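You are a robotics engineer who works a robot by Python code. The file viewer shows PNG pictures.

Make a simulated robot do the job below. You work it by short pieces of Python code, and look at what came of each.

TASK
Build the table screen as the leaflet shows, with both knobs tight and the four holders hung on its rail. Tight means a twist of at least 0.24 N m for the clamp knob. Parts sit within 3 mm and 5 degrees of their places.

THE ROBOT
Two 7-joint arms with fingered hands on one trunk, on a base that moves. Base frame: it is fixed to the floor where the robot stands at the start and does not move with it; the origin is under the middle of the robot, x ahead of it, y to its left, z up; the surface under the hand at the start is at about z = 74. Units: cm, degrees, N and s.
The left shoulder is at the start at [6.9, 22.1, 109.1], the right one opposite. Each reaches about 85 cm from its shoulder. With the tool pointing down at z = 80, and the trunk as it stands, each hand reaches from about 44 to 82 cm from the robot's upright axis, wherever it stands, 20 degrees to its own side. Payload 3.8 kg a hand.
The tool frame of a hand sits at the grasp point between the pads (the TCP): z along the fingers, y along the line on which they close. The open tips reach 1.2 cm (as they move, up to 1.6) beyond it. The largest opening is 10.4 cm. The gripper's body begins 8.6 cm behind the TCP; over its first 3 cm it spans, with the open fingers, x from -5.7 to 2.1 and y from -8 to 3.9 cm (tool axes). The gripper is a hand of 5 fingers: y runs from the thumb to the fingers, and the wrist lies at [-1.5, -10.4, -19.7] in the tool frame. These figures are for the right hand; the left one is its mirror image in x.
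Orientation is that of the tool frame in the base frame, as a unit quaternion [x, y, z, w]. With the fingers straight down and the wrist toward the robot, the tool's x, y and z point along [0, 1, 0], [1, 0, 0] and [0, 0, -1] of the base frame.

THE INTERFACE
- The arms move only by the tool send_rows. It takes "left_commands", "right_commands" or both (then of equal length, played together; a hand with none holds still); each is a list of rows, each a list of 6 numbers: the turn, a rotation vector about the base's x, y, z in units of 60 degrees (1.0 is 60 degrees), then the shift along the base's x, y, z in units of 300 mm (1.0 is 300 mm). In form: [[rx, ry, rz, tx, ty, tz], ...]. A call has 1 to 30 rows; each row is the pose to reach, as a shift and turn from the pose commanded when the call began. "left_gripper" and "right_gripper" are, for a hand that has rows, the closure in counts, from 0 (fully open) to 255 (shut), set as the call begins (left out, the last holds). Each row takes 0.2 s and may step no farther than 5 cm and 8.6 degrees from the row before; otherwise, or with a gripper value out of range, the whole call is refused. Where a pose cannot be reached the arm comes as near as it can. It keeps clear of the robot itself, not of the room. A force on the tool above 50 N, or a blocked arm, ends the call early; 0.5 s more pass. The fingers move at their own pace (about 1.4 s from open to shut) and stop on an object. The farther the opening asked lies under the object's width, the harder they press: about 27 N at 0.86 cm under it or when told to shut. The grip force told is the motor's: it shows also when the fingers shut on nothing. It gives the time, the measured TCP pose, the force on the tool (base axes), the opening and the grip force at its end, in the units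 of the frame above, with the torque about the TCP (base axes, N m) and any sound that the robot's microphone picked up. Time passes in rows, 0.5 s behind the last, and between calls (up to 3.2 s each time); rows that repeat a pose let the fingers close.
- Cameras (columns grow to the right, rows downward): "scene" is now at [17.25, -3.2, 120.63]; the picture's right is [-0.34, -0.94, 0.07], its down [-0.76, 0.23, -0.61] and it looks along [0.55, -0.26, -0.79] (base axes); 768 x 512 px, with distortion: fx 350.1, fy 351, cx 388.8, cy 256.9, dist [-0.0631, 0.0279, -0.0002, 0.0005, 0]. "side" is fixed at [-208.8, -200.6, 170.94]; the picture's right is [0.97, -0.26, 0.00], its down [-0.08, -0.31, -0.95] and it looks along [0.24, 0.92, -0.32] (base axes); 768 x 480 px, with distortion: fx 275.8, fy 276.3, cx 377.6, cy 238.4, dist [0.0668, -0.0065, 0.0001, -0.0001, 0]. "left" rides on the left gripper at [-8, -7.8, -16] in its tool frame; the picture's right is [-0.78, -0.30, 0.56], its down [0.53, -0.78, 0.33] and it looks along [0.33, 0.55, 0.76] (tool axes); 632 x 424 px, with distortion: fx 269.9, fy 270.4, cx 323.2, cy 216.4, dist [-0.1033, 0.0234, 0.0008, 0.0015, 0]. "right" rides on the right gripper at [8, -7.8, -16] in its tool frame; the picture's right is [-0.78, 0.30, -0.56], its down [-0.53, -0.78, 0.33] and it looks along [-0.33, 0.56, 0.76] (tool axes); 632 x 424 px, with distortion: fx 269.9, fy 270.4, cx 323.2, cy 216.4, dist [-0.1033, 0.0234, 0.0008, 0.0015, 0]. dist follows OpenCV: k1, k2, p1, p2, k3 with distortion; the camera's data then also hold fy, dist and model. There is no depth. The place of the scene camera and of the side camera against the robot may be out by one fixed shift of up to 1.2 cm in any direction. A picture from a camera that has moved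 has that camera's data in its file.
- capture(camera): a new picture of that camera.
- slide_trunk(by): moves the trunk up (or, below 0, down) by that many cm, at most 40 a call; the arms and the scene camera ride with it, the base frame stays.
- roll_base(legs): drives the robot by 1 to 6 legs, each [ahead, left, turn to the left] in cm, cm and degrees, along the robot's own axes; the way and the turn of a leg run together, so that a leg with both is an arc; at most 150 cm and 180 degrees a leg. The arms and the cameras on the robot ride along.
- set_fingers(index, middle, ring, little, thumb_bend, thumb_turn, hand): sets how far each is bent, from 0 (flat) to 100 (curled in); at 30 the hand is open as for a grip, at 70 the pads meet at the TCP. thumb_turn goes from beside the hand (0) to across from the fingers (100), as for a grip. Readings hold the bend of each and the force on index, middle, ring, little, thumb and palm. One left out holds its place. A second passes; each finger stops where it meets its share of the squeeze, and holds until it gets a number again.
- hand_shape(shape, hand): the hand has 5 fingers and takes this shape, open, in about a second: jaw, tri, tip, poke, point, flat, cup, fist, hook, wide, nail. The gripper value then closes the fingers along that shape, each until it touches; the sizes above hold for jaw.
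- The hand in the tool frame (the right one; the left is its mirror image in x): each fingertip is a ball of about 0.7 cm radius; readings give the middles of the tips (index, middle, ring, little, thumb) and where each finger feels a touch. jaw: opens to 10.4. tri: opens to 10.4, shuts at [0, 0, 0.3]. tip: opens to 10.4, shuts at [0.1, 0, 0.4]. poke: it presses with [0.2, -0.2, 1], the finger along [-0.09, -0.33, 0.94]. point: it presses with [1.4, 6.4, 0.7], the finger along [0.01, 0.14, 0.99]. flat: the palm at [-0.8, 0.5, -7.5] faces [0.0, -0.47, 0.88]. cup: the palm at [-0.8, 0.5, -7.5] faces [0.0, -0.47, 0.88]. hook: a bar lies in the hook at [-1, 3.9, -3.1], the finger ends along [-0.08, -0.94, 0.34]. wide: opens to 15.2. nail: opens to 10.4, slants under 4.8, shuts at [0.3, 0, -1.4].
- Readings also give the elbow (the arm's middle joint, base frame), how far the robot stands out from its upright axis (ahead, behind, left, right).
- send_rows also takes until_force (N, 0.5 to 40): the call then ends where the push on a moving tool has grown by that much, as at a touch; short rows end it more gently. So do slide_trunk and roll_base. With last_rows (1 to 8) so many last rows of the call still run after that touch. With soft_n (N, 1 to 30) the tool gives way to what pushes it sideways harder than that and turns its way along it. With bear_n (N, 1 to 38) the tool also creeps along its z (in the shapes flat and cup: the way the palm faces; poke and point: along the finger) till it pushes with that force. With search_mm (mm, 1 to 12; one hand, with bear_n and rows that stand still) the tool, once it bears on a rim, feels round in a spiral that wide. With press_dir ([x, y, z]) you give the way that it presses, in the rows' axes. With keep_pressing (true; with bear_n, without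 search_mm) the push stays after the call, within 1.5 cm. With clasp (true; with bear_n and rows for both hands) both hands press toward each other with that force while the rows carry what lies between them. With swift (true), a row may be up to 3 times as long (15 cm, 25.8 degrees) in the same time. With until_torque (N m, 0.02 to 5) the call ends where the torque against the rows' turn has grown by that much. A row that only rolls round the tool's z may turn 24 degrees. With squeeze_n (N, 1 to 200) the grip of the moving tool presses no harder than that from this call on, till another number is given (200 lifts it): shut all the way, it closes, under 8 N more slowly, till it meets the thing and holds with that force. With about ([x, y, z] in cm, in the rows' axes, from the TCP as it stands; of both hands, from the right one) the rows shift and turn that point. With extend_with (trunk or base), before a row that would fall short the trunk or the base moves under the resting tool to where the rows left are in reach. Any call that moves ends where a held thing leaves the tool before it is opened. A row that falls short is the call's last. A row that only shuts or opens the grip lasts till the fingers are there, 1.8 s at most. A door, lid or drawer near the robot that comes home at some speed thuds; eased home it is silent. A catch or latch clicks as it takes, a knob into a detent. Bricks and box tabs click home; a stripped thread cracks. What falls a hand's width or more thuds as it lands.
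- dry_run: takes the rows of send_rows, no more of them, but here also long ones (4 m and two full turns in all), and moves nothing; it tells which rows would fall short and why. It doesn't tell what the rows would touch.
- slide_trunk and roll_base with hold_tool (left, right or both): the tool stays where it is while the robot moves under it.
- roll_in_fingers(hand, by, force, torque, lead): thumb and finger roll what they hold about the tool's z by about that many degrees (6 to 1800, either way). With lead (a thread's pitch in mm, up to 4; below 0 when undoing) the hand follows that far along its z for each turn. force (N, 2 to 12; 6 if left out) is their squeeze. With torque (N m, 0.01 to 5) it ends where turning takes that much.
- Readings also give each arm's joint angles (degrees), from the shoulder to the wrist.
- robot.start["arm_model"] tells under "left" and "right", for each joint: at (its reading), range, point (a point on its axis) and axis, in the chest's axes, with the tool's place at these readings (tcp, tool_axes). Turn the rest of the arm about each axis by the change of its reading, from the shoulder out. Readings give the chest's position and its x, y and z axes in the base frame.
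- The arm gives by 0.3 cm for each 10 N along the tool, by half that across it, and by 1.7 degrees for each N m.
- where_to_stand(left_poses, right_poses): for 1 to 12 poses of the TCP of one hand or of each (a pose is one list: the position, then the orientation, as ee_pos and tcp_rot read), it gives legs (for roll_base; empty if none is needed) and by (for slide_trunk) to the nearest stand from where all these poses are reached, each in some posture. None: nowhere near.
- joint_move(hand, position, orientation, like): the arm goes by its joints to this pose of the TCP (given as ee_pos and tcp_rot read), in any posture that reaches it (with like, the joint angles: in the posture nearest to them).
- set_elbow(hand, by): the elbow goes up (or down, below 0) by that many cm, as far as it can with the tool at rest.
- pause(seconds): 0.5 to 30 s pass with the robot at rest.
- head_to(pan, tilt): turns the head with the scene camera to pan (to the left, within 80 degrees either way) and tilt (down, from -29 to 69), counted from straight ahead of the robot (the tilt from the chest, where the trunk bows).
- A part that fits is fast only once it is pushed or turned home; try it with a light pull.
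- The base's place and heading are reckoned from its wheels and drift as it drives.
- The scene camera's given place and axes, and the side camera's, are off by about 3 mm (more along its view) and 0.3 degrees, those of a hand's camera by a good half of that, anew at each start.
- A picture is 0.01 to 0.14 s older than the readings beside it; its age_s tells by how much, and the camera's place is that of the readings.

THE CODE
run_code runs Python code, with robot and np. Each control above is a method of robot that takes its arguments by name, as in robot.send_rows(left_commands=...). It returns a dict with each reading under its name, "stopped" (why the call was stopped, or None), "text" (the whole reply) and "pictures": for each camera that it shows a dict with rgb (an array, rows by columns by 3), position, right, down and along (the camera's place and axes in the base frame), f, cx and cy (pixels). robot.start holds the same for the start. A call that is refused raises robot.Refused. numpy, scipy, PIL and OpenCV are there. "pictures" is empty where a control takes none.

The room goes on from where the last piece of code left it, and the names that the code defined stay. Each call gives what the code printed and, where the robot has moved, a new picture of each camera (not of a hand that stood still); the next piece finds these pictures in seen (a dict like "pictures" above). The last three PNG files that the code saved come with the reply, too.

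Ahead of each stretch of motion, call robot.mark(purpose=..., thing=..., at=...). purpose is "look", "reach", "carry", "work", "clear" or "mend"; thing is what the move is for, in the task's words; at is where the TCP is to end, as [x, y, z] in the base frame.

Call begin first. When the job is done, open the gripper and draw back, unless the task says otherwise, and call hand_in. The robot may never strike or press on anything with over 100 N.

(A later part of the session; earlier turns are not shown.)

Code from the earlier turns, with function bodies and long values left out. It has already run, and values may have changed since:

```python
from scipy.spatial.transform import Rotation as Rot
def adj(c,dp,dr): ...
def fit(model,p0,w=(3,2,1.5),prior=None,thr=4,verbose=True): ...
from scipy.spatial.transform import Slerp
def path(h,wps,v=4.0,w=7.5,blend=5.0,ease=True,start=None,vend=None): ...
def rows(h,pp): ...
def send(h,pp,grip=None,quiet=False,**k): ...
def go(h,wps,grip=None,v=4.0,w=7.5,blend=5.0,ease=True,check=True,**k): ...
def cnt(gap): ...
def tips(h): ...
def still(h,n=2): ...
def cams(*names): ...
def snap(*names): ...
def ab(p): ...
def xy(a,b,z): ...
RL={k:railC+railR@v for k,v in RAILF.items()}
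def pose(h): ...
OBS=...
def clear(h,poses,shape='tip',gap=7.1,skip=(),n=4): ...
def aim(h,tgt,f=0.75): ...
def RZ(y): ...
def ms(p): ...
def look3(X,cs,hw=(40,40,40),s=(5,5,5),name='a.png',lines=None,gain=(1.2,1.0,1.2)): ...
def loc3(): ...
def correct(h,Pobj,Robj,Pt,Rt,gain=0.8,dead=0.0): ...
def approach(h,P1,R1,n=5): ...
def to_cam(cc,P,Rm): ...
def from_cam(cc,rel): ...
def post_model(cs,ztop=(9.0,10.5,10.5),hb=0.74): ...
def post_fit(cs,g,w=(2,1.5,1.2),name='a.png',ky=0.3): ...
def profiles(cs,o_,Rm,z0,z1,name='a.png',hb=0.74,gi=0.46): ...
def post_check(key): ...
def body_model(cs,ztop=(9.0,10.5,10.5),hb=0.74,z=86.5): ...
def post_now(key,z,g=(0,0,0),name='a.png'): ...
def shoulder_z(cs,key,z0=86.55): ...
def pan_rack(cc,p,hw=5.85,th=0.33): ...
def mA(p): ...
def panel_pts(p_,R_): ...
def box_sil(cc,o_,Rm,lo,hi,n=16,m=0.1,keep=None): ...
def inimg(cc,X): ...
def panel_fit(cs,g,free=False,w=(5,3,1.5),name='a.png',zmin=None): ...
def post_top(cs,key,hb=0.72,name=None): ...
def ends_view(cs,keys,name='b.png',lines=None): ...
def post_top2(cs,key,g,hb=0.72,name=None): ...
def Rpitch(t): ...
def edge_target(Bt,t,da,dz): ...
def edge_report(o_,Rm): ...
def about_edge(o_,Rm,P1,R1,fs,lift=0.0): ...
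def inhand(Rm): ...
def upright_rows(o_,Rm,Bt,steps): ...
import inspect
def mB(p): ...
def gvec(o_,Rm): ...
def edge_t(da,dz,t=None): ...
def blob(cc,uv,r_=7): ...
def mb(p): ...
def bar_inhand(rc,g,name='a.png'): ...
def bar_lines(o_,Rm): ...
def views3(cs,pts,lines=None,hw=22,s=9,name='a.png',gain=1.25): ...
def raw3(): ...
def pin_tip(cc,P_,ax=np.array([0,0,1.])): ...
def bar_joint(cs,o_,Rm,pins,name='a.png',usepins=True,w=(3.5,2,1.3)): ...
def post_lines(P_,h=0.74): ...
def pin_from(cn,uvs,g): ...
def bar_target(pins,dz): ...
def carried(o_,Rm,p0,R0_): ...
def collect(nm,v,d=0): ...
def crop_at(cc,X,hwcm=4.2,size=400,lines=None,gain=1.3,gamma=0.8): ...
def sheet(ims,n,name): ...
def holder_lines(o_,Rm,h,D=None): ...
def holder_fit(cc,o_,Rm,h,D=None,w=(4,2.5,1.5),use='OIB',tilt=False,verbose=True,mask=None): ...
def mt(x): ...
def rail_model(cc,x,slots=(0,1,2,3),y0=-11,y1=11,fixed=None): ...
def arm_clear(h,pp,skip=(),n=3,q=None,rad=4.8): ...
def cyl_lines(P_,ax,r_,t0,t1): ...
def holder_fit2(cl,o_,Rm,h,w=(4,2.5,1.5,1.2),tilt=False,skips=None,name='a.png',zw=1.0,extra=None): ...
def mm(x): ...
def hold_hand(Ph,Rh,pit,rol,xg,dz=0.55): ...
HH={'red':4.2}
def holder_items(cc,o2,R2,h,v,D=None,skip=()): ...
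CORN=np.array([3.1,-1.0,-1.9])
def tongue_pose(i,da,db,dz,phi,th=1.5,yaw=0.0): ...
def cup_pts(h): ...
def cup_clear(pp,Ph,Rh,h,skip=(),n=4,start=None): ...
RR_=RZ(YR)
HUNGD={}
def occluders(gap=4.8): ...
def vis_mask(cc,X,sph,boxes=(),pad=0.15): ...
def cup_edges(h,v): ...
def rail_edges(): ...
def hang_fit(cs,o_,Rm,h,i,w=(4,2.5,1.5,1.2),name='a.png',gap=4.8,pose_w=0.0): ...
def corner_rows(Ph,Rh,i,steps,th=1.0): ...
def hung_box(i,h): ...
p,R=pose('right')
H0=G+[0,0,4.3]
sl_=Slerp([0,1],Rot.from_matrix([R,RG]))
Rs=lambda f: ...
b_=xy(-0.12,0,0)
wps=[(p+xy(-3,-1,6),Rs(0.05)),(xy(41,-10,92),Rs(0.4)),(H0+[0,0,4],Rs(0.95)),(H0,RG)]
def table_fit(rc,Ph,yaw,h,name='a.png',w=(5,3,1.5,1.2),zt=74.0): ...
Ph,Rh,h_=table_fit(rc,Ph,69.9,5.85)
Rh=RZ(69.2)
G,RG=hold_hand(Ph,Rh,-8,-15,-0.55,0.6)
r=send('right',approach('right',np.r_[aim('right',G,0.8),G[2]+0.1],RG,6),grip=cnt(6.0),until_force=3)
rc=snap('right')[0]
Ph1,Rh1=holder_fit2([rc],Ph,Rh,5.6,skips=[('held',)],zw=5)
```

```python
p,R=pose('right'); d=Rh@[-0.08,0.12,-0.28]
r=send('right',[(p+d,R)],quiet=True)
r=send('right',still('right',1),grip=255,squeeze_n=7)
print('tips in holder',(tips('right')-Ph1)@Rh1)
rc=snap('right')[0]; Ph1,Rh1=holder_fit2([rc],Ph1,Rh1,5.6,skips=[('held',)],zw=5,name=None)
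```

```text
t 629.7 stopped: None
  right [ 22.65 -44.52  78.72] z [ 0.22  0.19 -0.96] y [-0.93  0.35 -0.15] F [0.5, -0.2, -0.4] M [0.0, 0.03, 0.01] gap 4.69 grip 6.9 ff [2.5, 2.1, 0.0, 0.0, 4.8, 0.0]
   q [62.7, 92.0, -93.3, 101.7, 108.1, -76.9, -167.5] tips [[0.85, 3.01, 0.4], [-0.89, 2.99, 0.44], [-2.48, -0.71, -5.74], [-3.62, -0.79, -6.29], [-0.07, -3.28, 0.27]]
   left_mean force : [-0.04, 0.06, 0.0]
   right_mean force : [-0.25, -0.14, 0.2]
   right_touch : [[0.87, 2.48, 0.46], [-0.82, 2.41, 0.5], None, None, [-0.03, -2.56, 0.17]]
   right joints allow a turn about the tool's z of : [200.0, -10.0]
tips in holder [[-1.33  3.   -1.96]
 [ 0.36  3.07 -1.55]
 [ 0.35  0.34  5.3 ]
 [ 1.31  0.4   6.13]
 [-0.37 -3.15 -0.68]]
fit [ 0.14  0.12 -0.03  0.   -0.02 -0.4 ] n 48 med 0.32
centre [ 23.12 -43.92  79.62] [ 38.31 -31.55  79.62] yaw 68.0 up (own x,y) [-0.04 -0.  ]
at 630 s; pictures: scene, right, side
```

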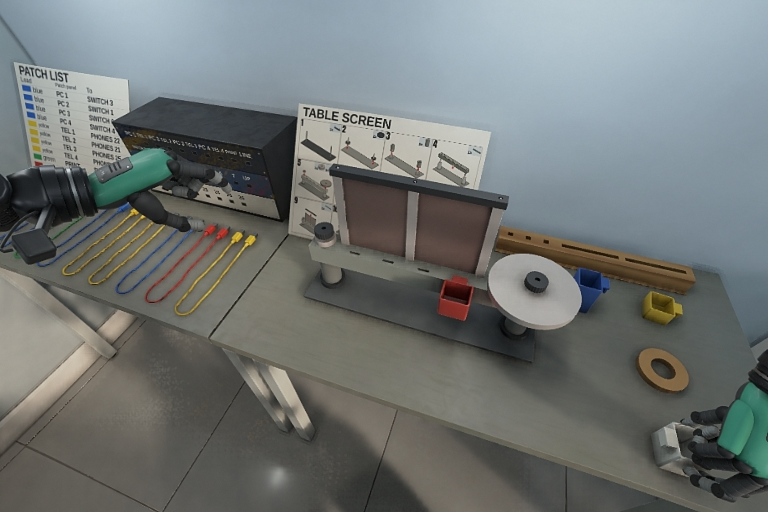

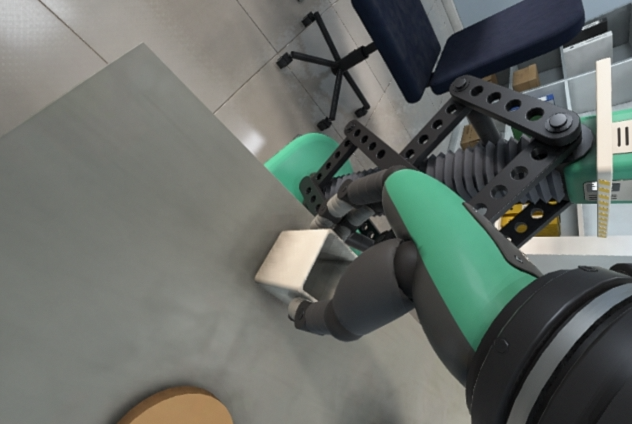

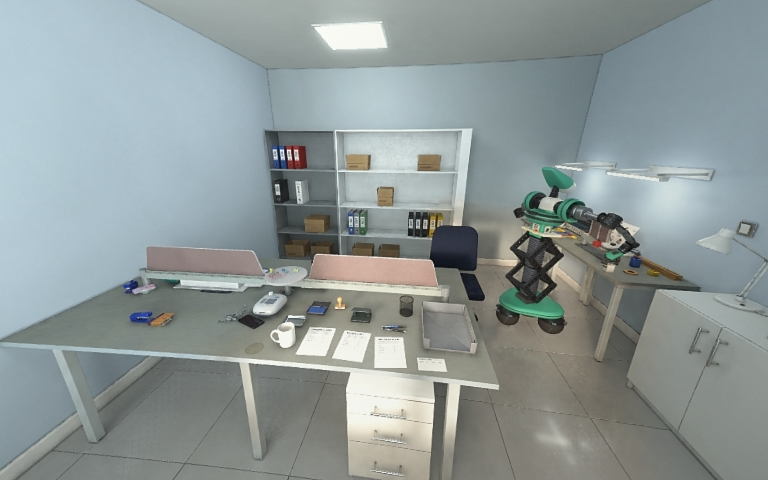

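```python
OBS.pop('white'); OBS.pop('white_hook')
Pt,Rt=tongue_pose(3,-0.8,0.55,0.75,7)
T1,R1=correct('right',Ph1,Rh1,Pt,Rt,gain=1.0); p,R=pose('right')
sl_=Slerp([0,1],Rot.from_matrix([R,R1])); Rs=lambda f:sl_(f).as_matrix()
wps=[(p+[0,0,7],Rs(0.03)),(xy(39.5,-8,94),Rs(0.6)),(T1+xy(-3,-0.3,4.5),R1),(T1,R1)]
pp=[(p+[0,0,0.15],R)]+path('right',wps,v=3.8,w=7.5,blend=5,start=(p+[0,0,0.15],R))
print(len(pp),robot.dry_run(right_commands=rows('right',pp))['text'].split('\n')[0])
c1=clear('right',pp,'tri',4.8,n=4); c2=cup_clear(pp,Ph1,Rh1,5.6); print(c1,c2); arm_clear('right',pp,rad=4.2)
assert c1[0][1][0]>1.0 and c2[0][1]>0.3
robot.mark(purpose='carry',thing='white holder',at=[float(x) for x in T1])
p0,R0_=p,R; r=send('right',pp); print('end error',ab(pose('right')[0]-T1))
og,Rg=carried(Ph1,Rh1,p0,R0_); cs=raw3()
Ph3,Rh3,cn=hang_fit(cs,og+xy(0.25,-0.2,0),Rg,5.6,3,w=(3.5,2.5,1.5,1.2))
```

```text
19 every row is in reach
[('h4', (1.3, 40)), ('P2', (1.9, 33)), ('panA', (2.2, 33)), ('rail', (2.6, 19))] [('rail', 0.7), ('h4', 1.0), ('P2', 2.0), ('tray', 2.2)]
q [ 75.  43. -86. 106.  67. -47. -12.] elbow [ 23. -41. 112.] ikerr 0.03 forearm [('topbar', 6.3), ('P3', 7.1), ('panB', 7.5)]
t 633.9 stopped: None
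  right [48.27 -6.65 88.56] z [ 0.21 -0.1  -0.97] y [ 0.36  0.93 -0.02] F [0.0, 0.2, 0.0] M [0.01, 0.01, -0.04] gap 4.49 grip 7.2 ff [3.9, 2.8, 0.0, 0.1, 6.7, 0.1]
   q [78.5, 43.3, -90.8, 105.7, 67.8, -44.5, -10.1] tips [[0.91, 2.94, 0.38], [-0.95, 2.78, 0.42], [-2.56, -0.33, -6.65], [-3.68, -0.63, -7.1], [0.05, -3.22, 0.31]]
   right_touch : [[0.84, 2.47, 0.46], [-0.84, 2.26, 0.48], None, None, [0.05, -2.67, 0.32]]
   right joints allow a turn about the tool's z of : [170.0, -170.0]
end error [-0.09 -0.    0.06]
tongue corner R (da,db,dz) [-0.55  0.29  0.8 ] L [-0.54  0.28  1.03] roll,pitch,yaw [ 6.4  2.3 -0.1] cams [-0.04 -0.18  0.09  0.1   0.1   0.26 -0.   -0.06 -0.05  0.04 -0.11 -0.08  0.06  0.03 -0.03  0.05  0.03 -0.13]
at 634 s; pictures: scene, right, side, a.png
```

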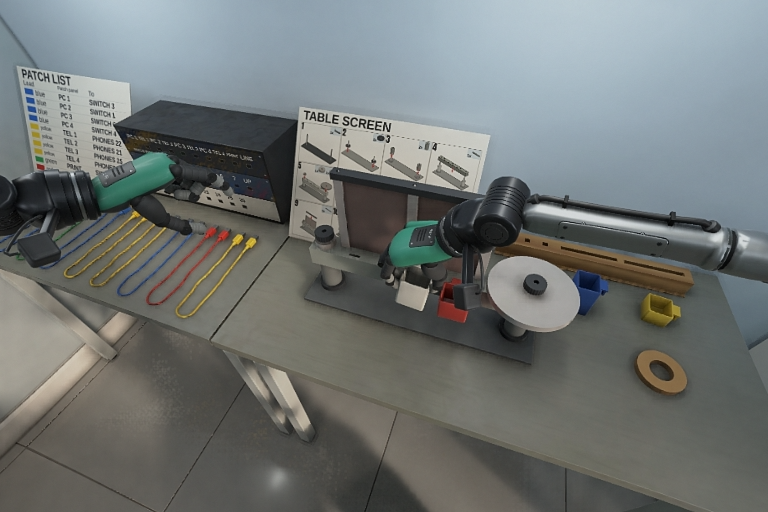

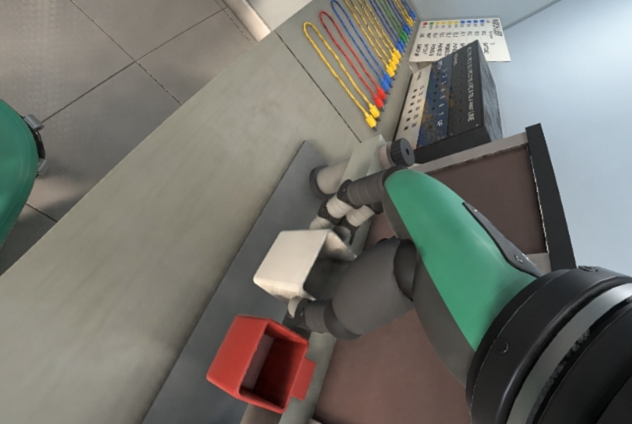

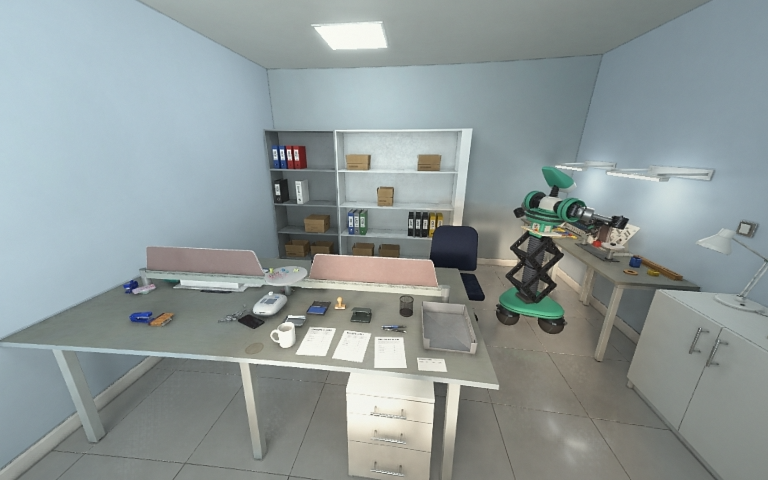

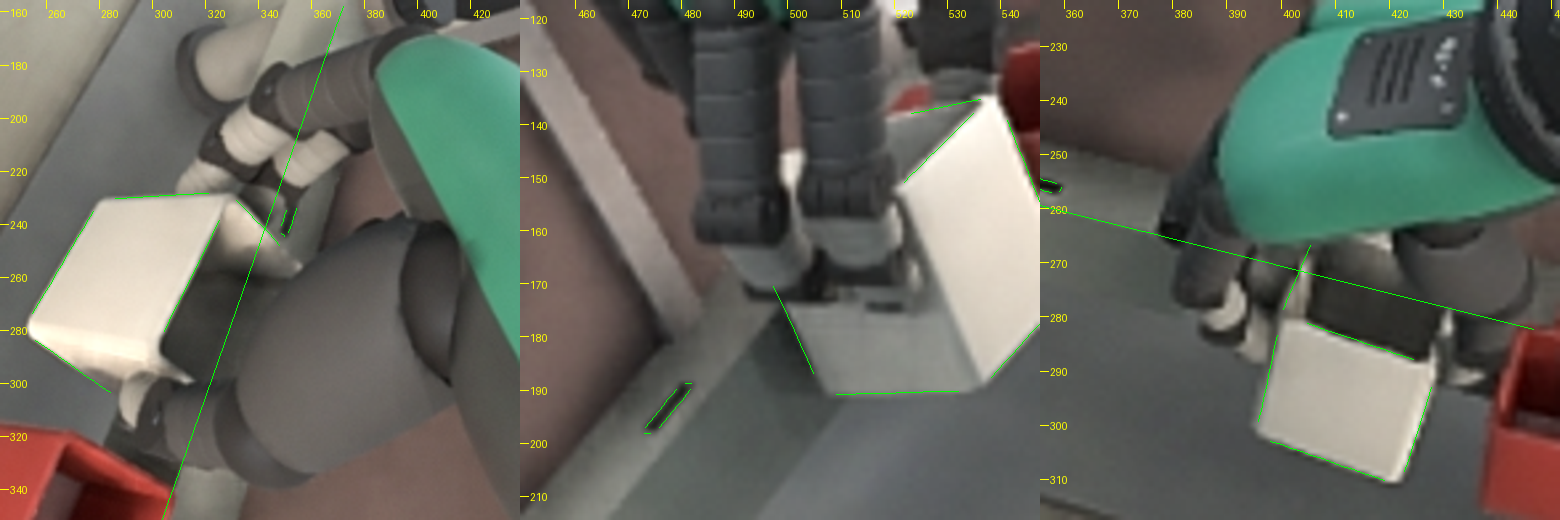

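```python
def hang_fit(cs,o_,Rm,h,i,w=(4,2.5,1.5,1.2),name='a.png',gap=4.8,pose_w=0.0):
    sph=occluders(gap); cb=('box',o_+Rm@[0.0,0,-h/2],np.array([2.25,2.5,h/2]),Rm); others=[OBS['tray']]+[v for v in HUNGD.values()]
    cup=[];anc=[]; sl_,fe=rail_edges()
    def runs(X,ok):
        idx=np.where(ok)[0]; return [X[g] for g in np.split(idx,np.where(np.diff(idx)>1)[0]+1) if len(g)>=3]
    for k,cc in enumerate(cs):
        for X in cup_edges(h,Rm.T@(cc['position']-o_)): cup+=[(k,Y) for Y in runs(X,vis_mask(cc,o_+X@Rm.T,sph,others))]
        for X in sl_+([fe] if k!=1 else []): anc+=[(k,Y) for Y in runs(X,vis_mask(cc,X,sph,others+[cb]))]
        for j,b_ in HUNGD.items():
            hj=b_[2][2]*2; oj=b_[1]+[0,0,hj/2]
            for X in cup_edges(hj,b_[3].T@(cc['position']-oj)):
                X=oj+X@b_[3].T; anc+=[(k,Y) for Y in runs(X,vis_mask(cc,X,sph,[OBS['tray'],cb]+[v for jj,v in HUNGD.items() if jj!=j]))]
    def un(x): return o_+x[:3],Rm@Rot.from_rotvec(np.radians(x[3:6])).as_matrix(),[adj(c_,x[6+6*k:9+6*k],x[9+6*k:12+6*k]) for k,c_ in enumerate(cs)]
    def mm(x):
        o2,R2,cn=un(x); return [(cn[k],o2+X@R2.T) for k,X in cup]+[(cn[k],X) for k,X in anc]
    pr=lambda x:np.concatenate([np.r_[x[6+6*k:9+6*k]/s1,x[9+6*k:12+6*k]/s2]*0.5 for k,(s1,s2) in enumerate([(0.2,0.25),(0.1,0.1),(0.1,0.1)])]+[x[:6]*pose_w])
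    x=fit(mm,np.zeros(24),w=w,thr=2.5,prior=pr,verbose=False); o2,R2,cn=un(x)
    e=Rot.from_matrix(RR_.T@R2).as_euler('xyz',degrees=True); c_=RR_.T@(o2+R2@CORN-RL['sl%d'%i])+[0,1.0,0]; c2=RR_.T@(o2+R2@[3.1,1.0,-1.9]-RL['sl%d'%i])-[0,1.0,0]
    print('tongue corner R (da,db,dz)',c_.round(2),'L',c2.round(2),'roll,pitch,yaw',e.round(1),'cams',x[6:].round(2))
    if name:
        it=mm(x); ims=[]
        for k,cc in enumerate(cn):
            kk=[j for j,(k2,_) in enumerate(cup+anc) if k2==k]; ims.append(crop_at(cc,o2+R2@[1.0,-1.0,-1.5],hwcm=8,size=520,lines=[it[j][1] for j in kk],gain=1.1,gamma=0.9))
        sheet(ims,3,name)
    return o2,R2,cn
Ph3,Rh3,cn=hang_fit(cs,Ph3,Rh3,5.6,3,w=(2.5,1.5,1.2))
```

```text
tongue corner R (da,db,dz) [-0.5   0.36  0.85] L [-0.53  0.34  1.11] roll,pitch,yaw [7.5 2.7 1. ] cams [ 0.43 -0.05  0.27  0.16  1.15  0.05  0.01  0.04 -0.02 -0.19  0.22  0.14  0.05 -0.02  0.03 -0.03  0.04  0.01]
at 634 s; pictures: a.png
```

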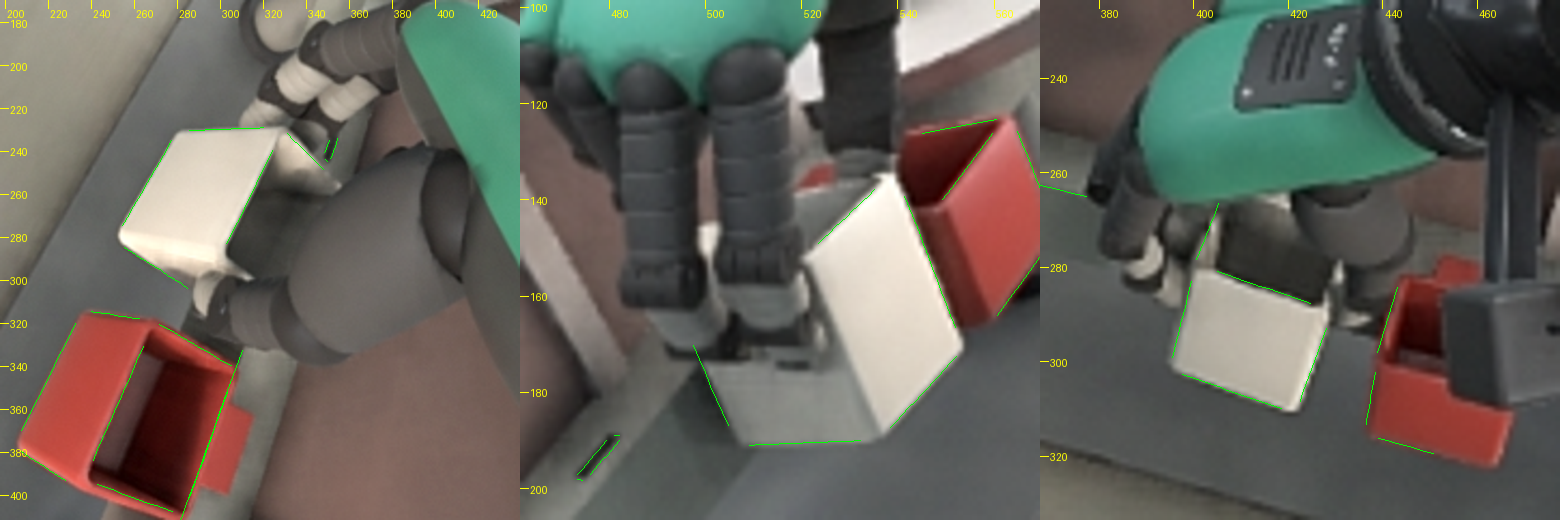

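```python
Ph3,Rh3=tongue_pose(3,-0.53,0.32,0.82,7.0,2.5,0.4)
pp=corner_rows(Ph3,Rh3,3,[(-0.35,0.32,0.72,7),(-0.1,0.32,0.58,7),(0.08,0.32,0.42,7),(0.14,0.31,0.25,7),(0.14,0.3,0.08,7),(0.14,0.28,-0.07,7),(0.14,0.23,-0.15,7),(0.13,0.14,-0.2,6.5),(0.12,0.06,-0.25,6)],th=1.5)
robot.mark(purpose='work',thing='white holder, hook into its slot',at=[float(x) for x in pp[-1][0]]); p0,R0_=pose('right')
r=send('right',pp,until_force=4)
og,Rg=carried(Ph3,Rh3,p0,R0_); print('rigid',RR_.T@(og+Rg@CORN-RL['sl3'])+[0,1,0])
HB=dict(HUNGD)
Ph4,Rh4,cn=hang_fit(raw3(),og,Rg@Rot.from_euler('x',-2,degrees=True).as_matrix(),5.6,3,w=(3,2,1.5,1.2),gap=4.4)
print('in-hand change',(RR_.T@(Ph4-og)).round(2),np.degrees(Rot.from_matrix(Rg.T@Rh4).as_rotvec()).round(1))
```

```text
t 635.6 stopped: stopped in row 6 (right hand): the force on the tool changed by as much as was asked; the commanded pose now lies on the row's line, as far along as the tool got
  right [49.05 -6.91 88.19] z [ 0.23 -0.11 -0.97] y [ 0.36  0.93 -0.02] F [-1.5, 0.8, 0.7] M [-0.02, 0.03, 0.04] gap 4.16 grip 6.7 ff [3.1, 2.9, 0.1, 0.1, 6.7, 0.0]
   q [79.2, 43.0, -92.3, 104.7, 66.5, -42.9, -9.8] tips [[0.87, 2.69, 0.33], [-0.86, 2.66, 0.43], [-2.56, -0.33, -6.65], [-3.68, -0.63, -7.1], [0.07, -2.87, 0.29]]
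   right_touch : [[0.92, 2.43, 0.41], [-0.84, 2.24, 0.34], None, None, [0.12, -2.73, 0.34]]
   right joints allow a turn about the tool's z of : [120.0, -170.0]
   stopped in row 6 (right hand) : the force on the tool changed by as much as was asked; the commanded pose now lies on the row's line, as far along as the tool got
rigid [0.31 0.36 0.54]
tongue corner R (da,db,dz) [ 0.13  0.45 -0.11] L [0.09 0.44 0.08] roll,pitch,yaw [5.5 7.3 1.9] cams [ 0.57  0.05  0.32  0.05  1.46  0.    0.02  0.09  0.   -0.2   0.17  0.09  0.08 -0.03 -0.   -0.04  0.04  0.02]
in-hand change [ 0.03  0.06 -0.36] [-1.8  6.3  1.1]
at 636 s; pictures: scene, right, side, a.png
```

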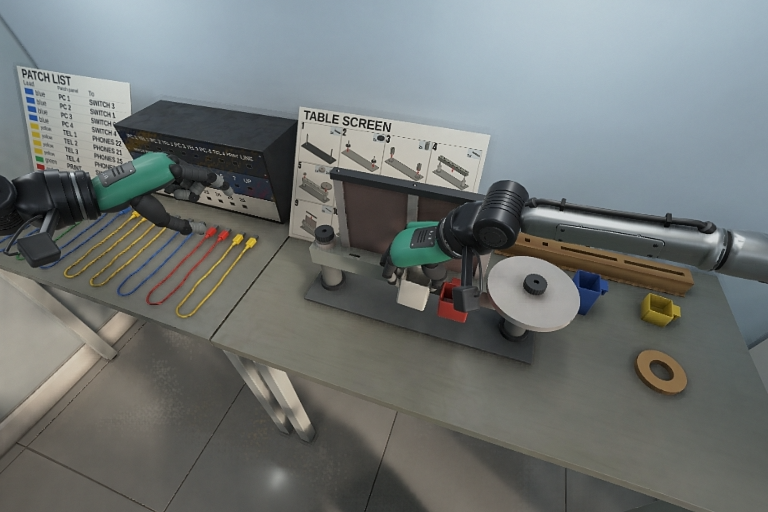

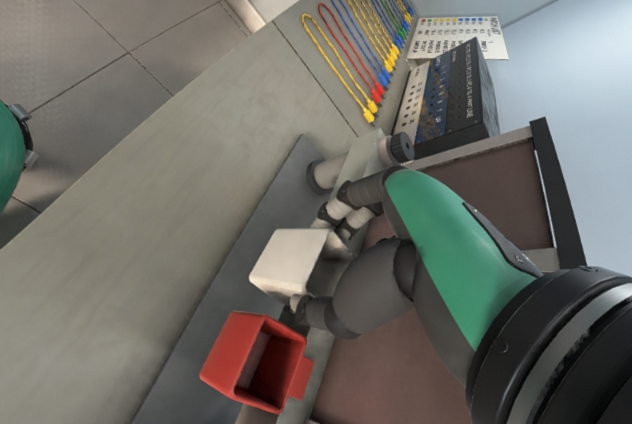

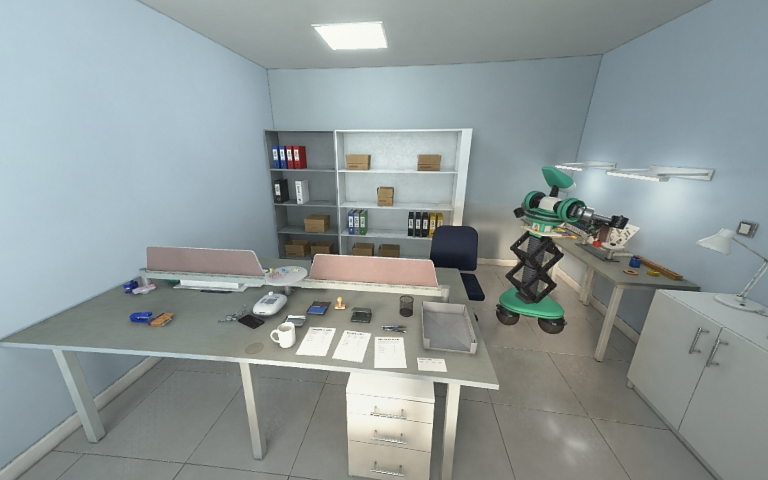

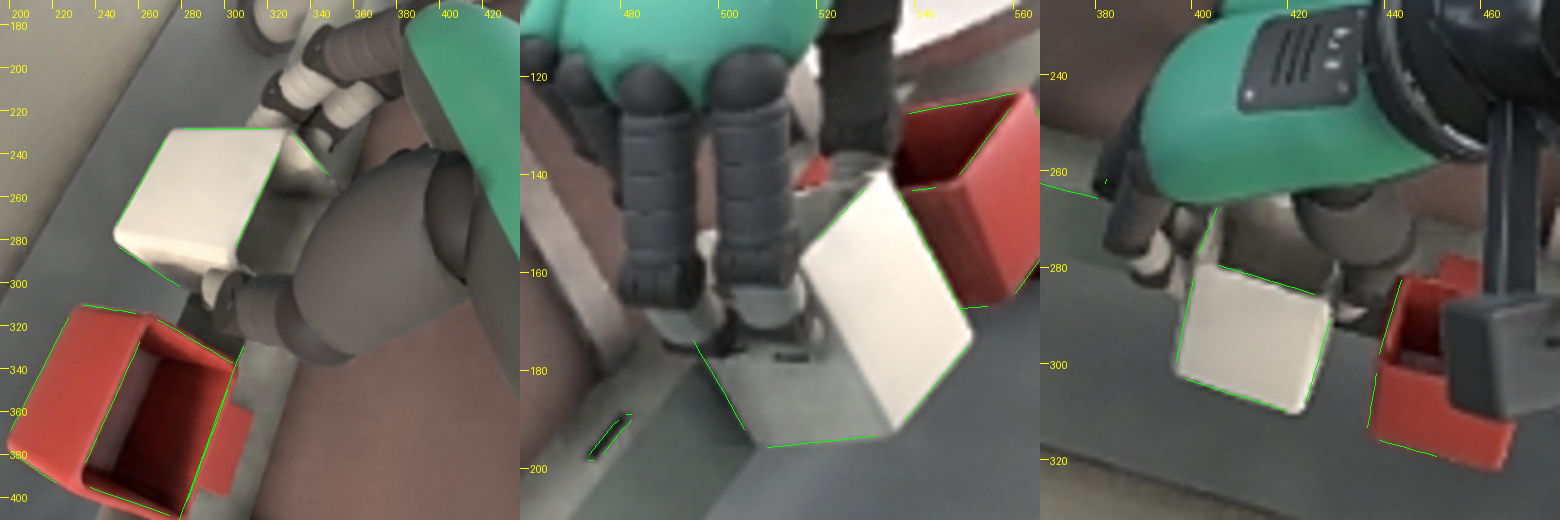

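```python
def corner_rows2(Ph,Rh,i,steps):
    p,R=pose('right'); Pr=Rh.T@(p-Ph); Rr=Rh.T@R; out=[]
    for da,db,dz,phi,th,yw in steps:
        Pt,Rt=tongue_pose(i,da,db,dz,phi,th,yw); out.append((Pt+Rt@Pr,Rt@Rr))
    return out
Ph4,Rh4=tongue_pose(3,0.12,0.42,-0.11,5.3,7.0,1.3)
pp=corner_rows2(Ph4,Rh4,3,[(0.08,0.32,-0.12,5.3,6.5,1.0),(0.05,0.2,-0.15,5.3,6,0.6),(0.04,0.09,-0.18,5.3,5,0.3),(0.04,0.02,-0.22,4.5,4,0),(0.04,0.01,-0.3,3,3,0),(0.04,0.02,-0.42,1.5,2,0),(0.04,0.03,-0.56,0.5,1,0)])
robot.mark(purpose='work',thing='white holder, hook into its slot',at=[float(x) for x in pp[-1][0]]); p0,R0_=pose('right')
r=send('right',pp,until_force=4)
og,Rg=carried(Ph4,Rh4,p0,R0_); print('rigid',RR_.T@(og+Rg@CORN-RL['sl3'])+[0,1,0])
Ph5,Rh5,cn=hang_fit(raw3(),og,Rg,5.6,3,w=(3,2,1.5,1.2),gap=4.2)
print('in-hand change',(RR_.T@(Ph5-og)).round(2),np.degrees(Rot.from_matrix(Rg.T@Rh5).as_rotvec()).round(1))
```

```text
t 637.6 stopped: stopped in row 7 (right hand): the force on the tool changed by as much as was asked; the commanded pose now lies on the row's line, as far along as the tool got
  right [48.77 -6.91 87.53] z [ 0.27 -0.2  -0.94] y [ 0.38  0.92 -0.08] F [-1.4, 1.8, 1.4] M [0.06, -0.02, -0.04] gap 3.93 grip 7.1 ff [3.3, 3.8, 0.0, 0.0, 6.4, 0.1]
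   q [79.1, 41.6, -93.1, 106.8, 57.0, -47.1, -3.1] tips [[0.96, 2.65, 0.4], [-0.86, 2.66, 0.43], [-2.56, -0.33, -6.65], [-3.68, -0.63, -7.1], [-0.03, -2.91, 0.3]]
   right_touch : [[0.91, 2.42, 0.4], [-0.94, 2.31, 0.41], None, None, [-0.06, -2.7, 0.3]]
   right joints allow a turn about the tool's z of : [140.0, -170.0]
   stopped in row 7 (right hand) : the force on the tool changed by as much as was asked; the commanded pose now lies on the row's line, as far along as the tool got
rigid [-0.04  0.13 -0.38]
tongue corner R (da,db,dz) [ 0.11  0.17 -0.  ] L [0.06 0.17 0.08] roll,pitch,yaw [2.3 0.4 1.5] cams [ 0.32 -0.14  0.27  0.09  0.87  0.06  0.02  0.08  0.01 -0.2   0.2   0.13  0.01 -0.04  0.08 -0.07  0.04  0.01]
in-hand change [ 0.05 -0.07  0.27] [ 0.6 -2.2  1.7]
at 638 s; pictures: scene, right, side, a.png
```

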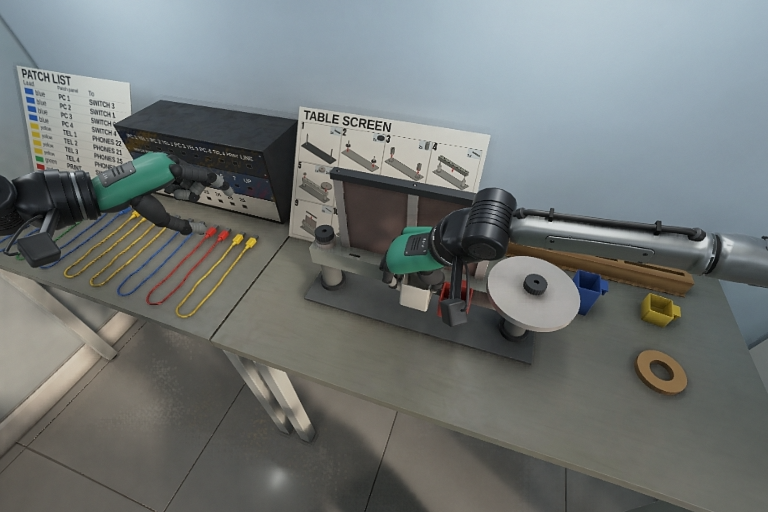

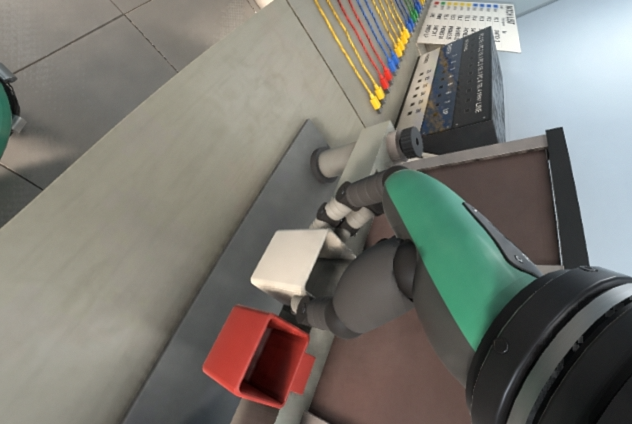

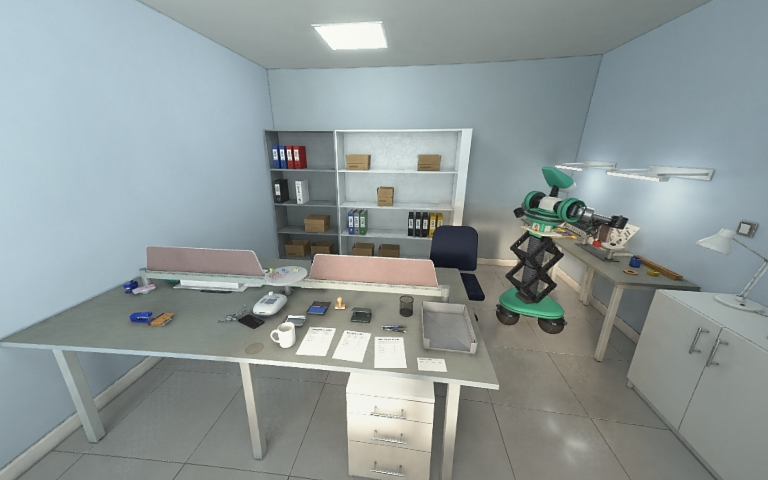

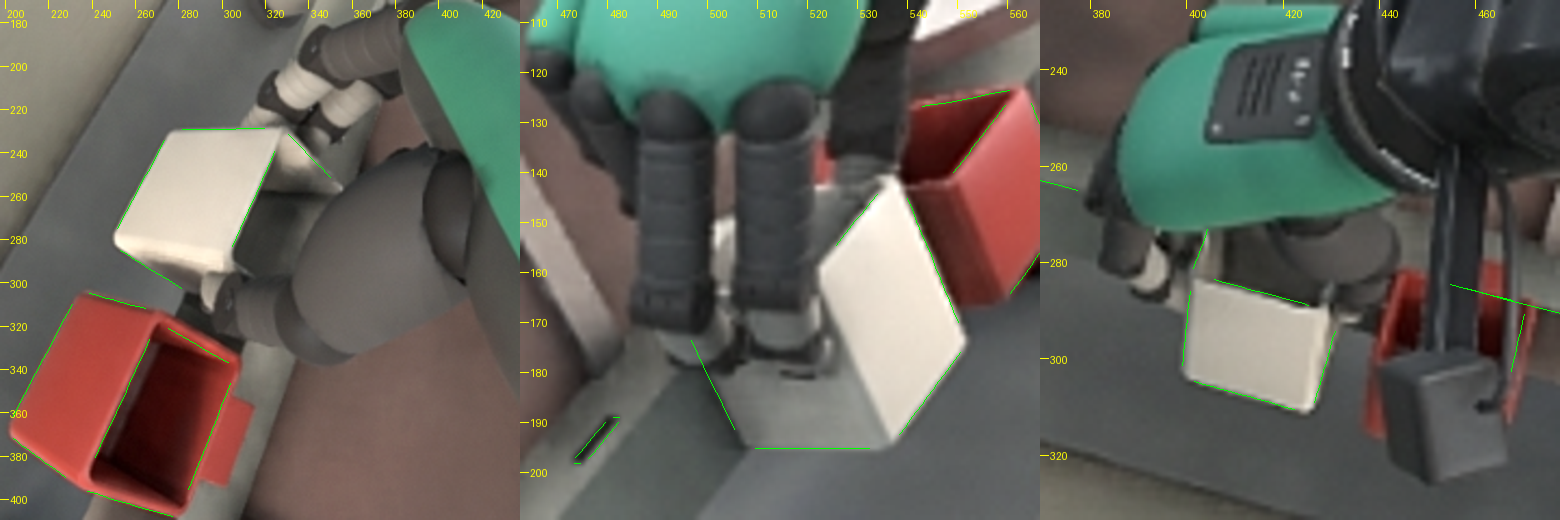

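```python
cs=raw3()
def hang_fit0(cs,o_,Rm,h,i,**k):
    global cup_edges_anchor
    return hang_fit(cs,o_,Rm,h,i,**k)
src=inspect.getsource(hang_fit).replace("for j,b_ in HUNGD.items():","for j,b_ in (HUNGD.items() if k in anchors else []):").replace("pose_w=0.0):","pose_w=0.0,anchors=()):")
exec(src); 
a1=hang_fit(cs,Ph5,Rh5,5.6,3,w=(2,1.5,1.2),gap=4.2,name='a.png')
a2=hang_fit(cs,Ph5,Rh5,5.6,3,w=(2,1.5,1.2),gap=4.2,name=None,anchors=(1,))
print(robot.pause(seconds=0.5)['right_mean force'] if False else '')
# how does the red one hang?
Pr_,Rr_=tongue_pose(4,0.06,0,-1.6,0,0); o2,R2=holder_fit2([a1[2][0]],Pr_,Rr_,4.2,tilt=True,name='b.png',w=(5,3,1.5,1.2)); print(RR_.T@(o2+R2@CORN-RL['sl4'])+[0,1,0])
```

```text
tongue corner R (da,db,dz) [ 0.09  0.12 -0.09] L [ 0.08  0.12 -0.04] roll,pitch,yaw [ 1.3 -0.1  0.4] cams [-0.03 -0.17  0.    0.03 -0.02 -0.04  0.01 -0.01 -0.02  0.02 -0.04 -0.   -0.03 -0.03  0.06 -0.03  0.03 -0.04]
tongue corner R (da,db,dz) [0.08 0.14 0.01] L [0.05 0.14 0.06] roll,pitch,yaw [ 1.6 -0.1  0.9] cams [-0.01 -0.15  0.1  -0.09  0.02  0.09 -0.04  0.07 -0.03 -0.22  0.15  0.16  0.01 -0.04  0.03 -0.06  0.03 -0.01]

fit [-0.25 -0.05  0.05  0.77 -1.41  1.11] n 79 med 0.27
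centre [ 46.84 -13.92  86.85] [48.58  5.3  86.85] yaw -21.2 up (own x,y) [-1.42 -0.75]
[-0.09 -0.05 -1.49]
at 638 s; pictures: a.png, b.png
```

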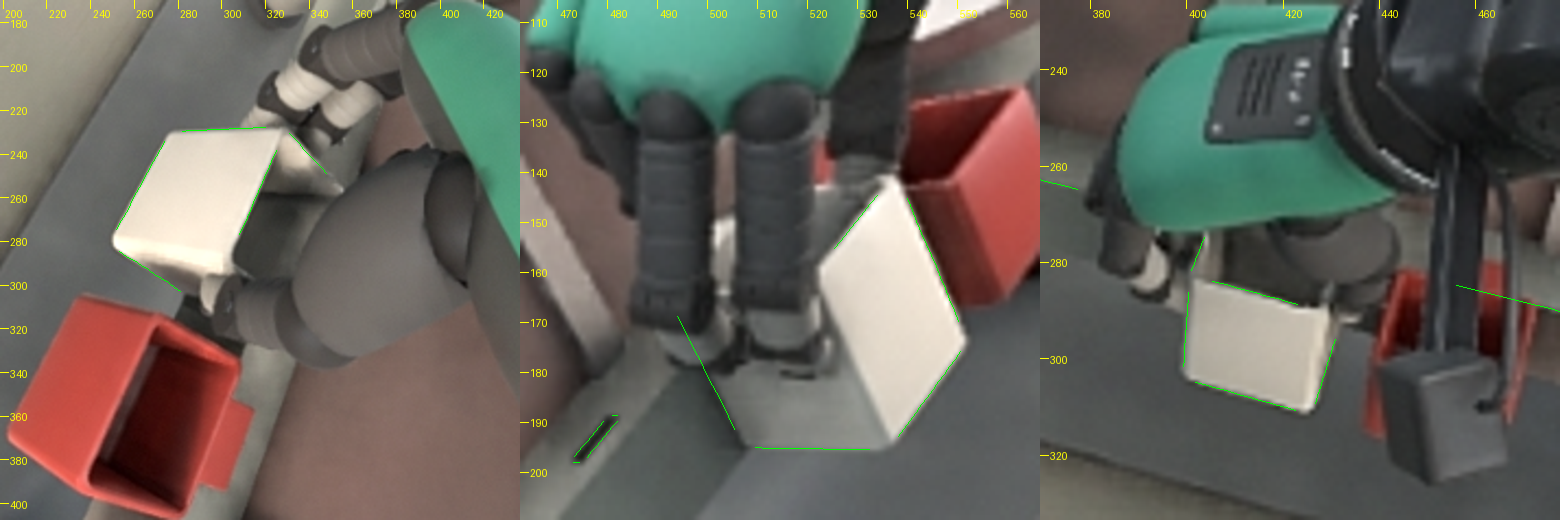

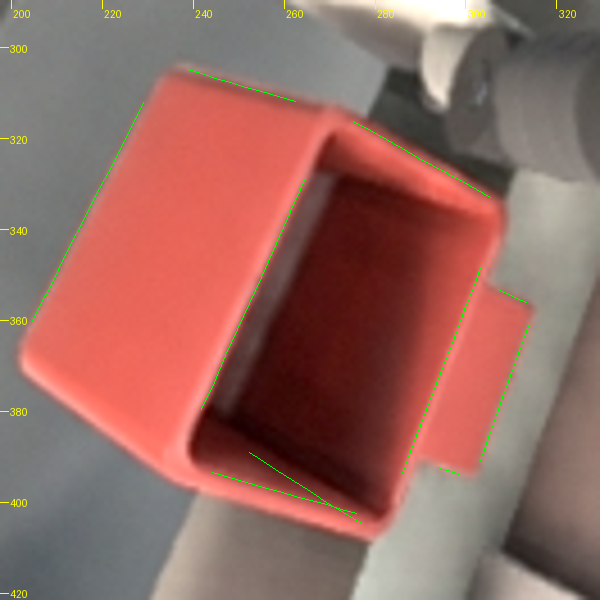

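```python
Ph5,Rh5=tongue_pose(3,0.09,0.12,-0.08,1.4,-0.1,0.5)
pp=corner_rows2(Ph5,Rh5,3,[(0.06,0.08,-0.09,2.6,0.3,0.3),(0.04,0.01,-0.12,3.6,0.5,0.1),(0.04,-0.05,-0.16,3.8,0.5,0),(0.04,-0.1,-0.21,3.8,0.5,0),(0.04,-0.1,-0.32,3.0,0.5,0),(0.04,-0.07,-0.46,2.0,0.3,0)])
p0,R0_=pose('right')
r=send('right',pp,until_force=4.5)
og,Rg=carried(Ph5,Rh5,p0,R0_); print('rigid',RR_.T@(og+Rg@CORN-RL['sl3'])+[0,1,0])
Ph6,Rh6,cn=hang_fit(raw3(),*tongue_pose(3,0.07,0.03,-0.3,1.5,0),5.6,3,w=(3,2,1.5,1.2),gap=4.2)
print('in-hand change',(RR_.T@(Ph6-og)).round(2),np.degrees(Rot.from_matrix(Rg.T@Rh6).as_rotvec()).round(1))
```

```text
t 639.1 stopped: None
  right [48.8  -7.21 86.98] z [ 0.27 -0.2  -0.94] y [ 0.39  0.92 -0.08] F [-2.8, 1.4, 0.7] M [-0.02, -0.02, 0.03] gap 4.0 grip 6.8 ff [3.1, 3.6, 0.0, 0.0, 6.5, 0.0]
   q [78.5, 41.8, -93.1, 106.7, 56.5, -46.7, -3.0] tips [[0.96, 2.65, 0.4], [-0.87, 2.67, 0.42], [-2.56, -0.33, -6.65], [-3.68, -0.63, -7.1], [0.06, -2.88, 0.3]]
   right_touch : [[0.83, 2.42, 0.35], [-0.95, 2.39, 0.36], None, None, [0.11, -2.75, 0.25]]
   right joints allow a turn about the tool's z of : [140.0, -170.0]
rigid [ 0.23 -0.16 -0.64]
tongue corner R (da,db,dz) [ 0.1  -0.09 -0.45] L [ 0.09 -0.09 -0.41] roll,pitch,yaw [1.  0.1 0.3] cams [ 0.01 -0.09 -0.01  0.4  -0.09 -0.35 -0.01 -0.05 -0.02 -0.   -0.01 -0.02 -0.01 -0.02  0.03 -0.01  0.02 -0.03]
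in-hand change [-0.11  0.09  0.19] [-0.6  0.2 -0. ]
at 639 s; pictures: scene, right, side, a.png
```

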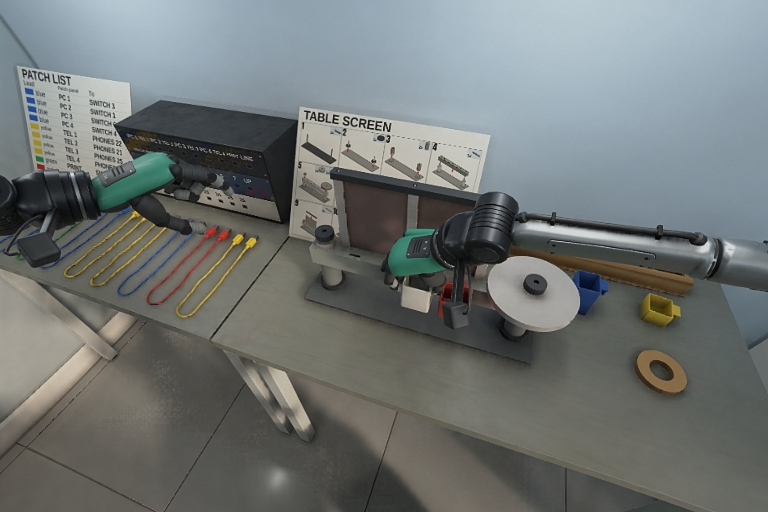

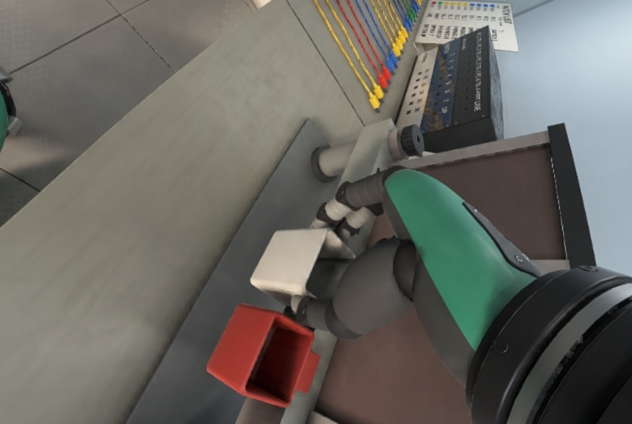

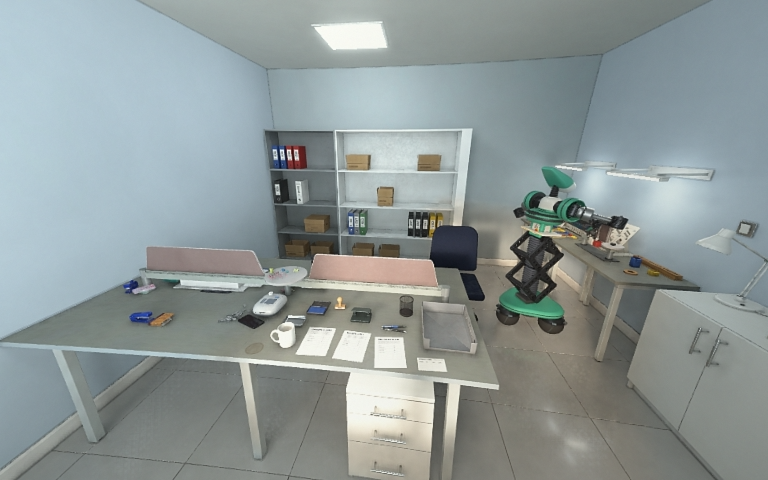

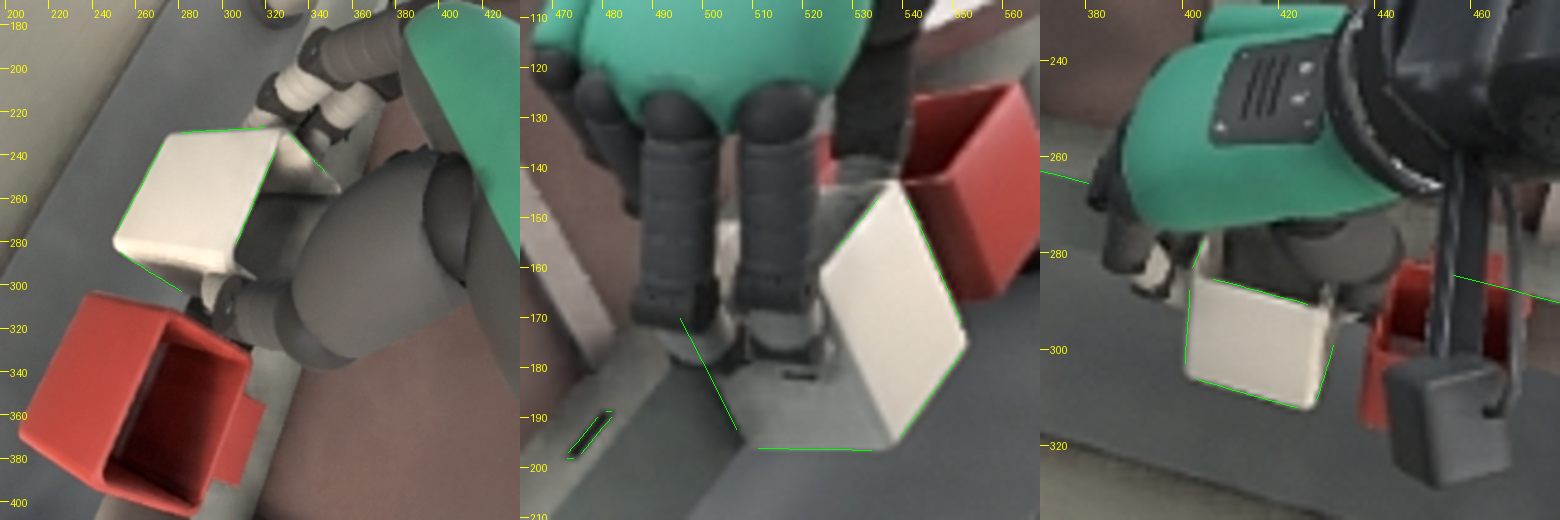

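```python
p0,R0_=pose('right'); d=xy(-0.2,0.08,0)
robot.mark(purpose='work',thing='white holder, hook into its slot',at=[float(x) for x in p0+d+[0,0,-1.2]])
r=send('right',[(p0+d*min(1,z/0.3)+[0,0,-z],R0_) for z in(0.12,0.32,0.55,0.78,0.96,1.1,1.22,1.32)],until_force=4)
og,Rg=carried(Ph6,Rh6,p0,R0_); print('rigid',RR_.T@(og+Rg@CORN-RL['sl3'])+[0,1,0])
Ph7,Rh7,cn=hang_fit(raw3(),*tongue_pose(3,0.06,-0.03,-1.5,0.6,0),5.6,3,w=(2.5,1.5,1.2),gap=4.2)
print('tips in holder',(tips('right')-Ph7)@Rh7)
```

```text
t 640.9 stopped: None
  right [48.66 -7.04 85.94] z [ 0.27 -0.2  -0.94] y [ 0.39  0.92 -0.08] F [1.2, -0.2, 1.9] M [0.0, -0.06, 0.01] gap 3.93 grip 7.1 ff [3.1, 2.9, 0.0, 0.0, 6.1, 0.0]
   q [77.2, 41.3, -93.5, 106.0, 54.7, -45.9, -2.4] tips [[0.92, 2.67, 0.42], [-0.94, 2.58, 0.38], [-2.56, -0.33, -6.65], [-3.68, -0.63, -7.1], [0.06, -2.88, 0.3]]
   right_touch : [[0.93, 2.46, 0.35], [-0.84, 2.42, 0.55], None, None, [0.07, -2.72, 0.35]]
   right joints allow a turn about the tool's z of : [140.0, -170.0]
rigid [-0.09  0.01 -1.48]
tongue corner R (da,db,dz) [ 0.02 -0.06 -1.62] L [ 0.04 -0.06 -1.61] roll,pitch,yaw [ 0.3 -0.9 -0.4] cams [-0.02 -0.17 -0.05  0.22 -0.04 -0.02  0.   -0.02 -0.02 -0.   -0.02 -0.   -0.   -0.01  0.02 -0.02  0.02 -0.03]
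tips in holder [[-1.83  3.06 -1.69]
 [-0.08  3.01 -1.06]
 [-0.74  0.71  6.34]
 [ 0.18  0.48  7.14]
 [-1.08 -2.44 -0.84]]
at 641 s; pictures: scene, right, side, a.png
```

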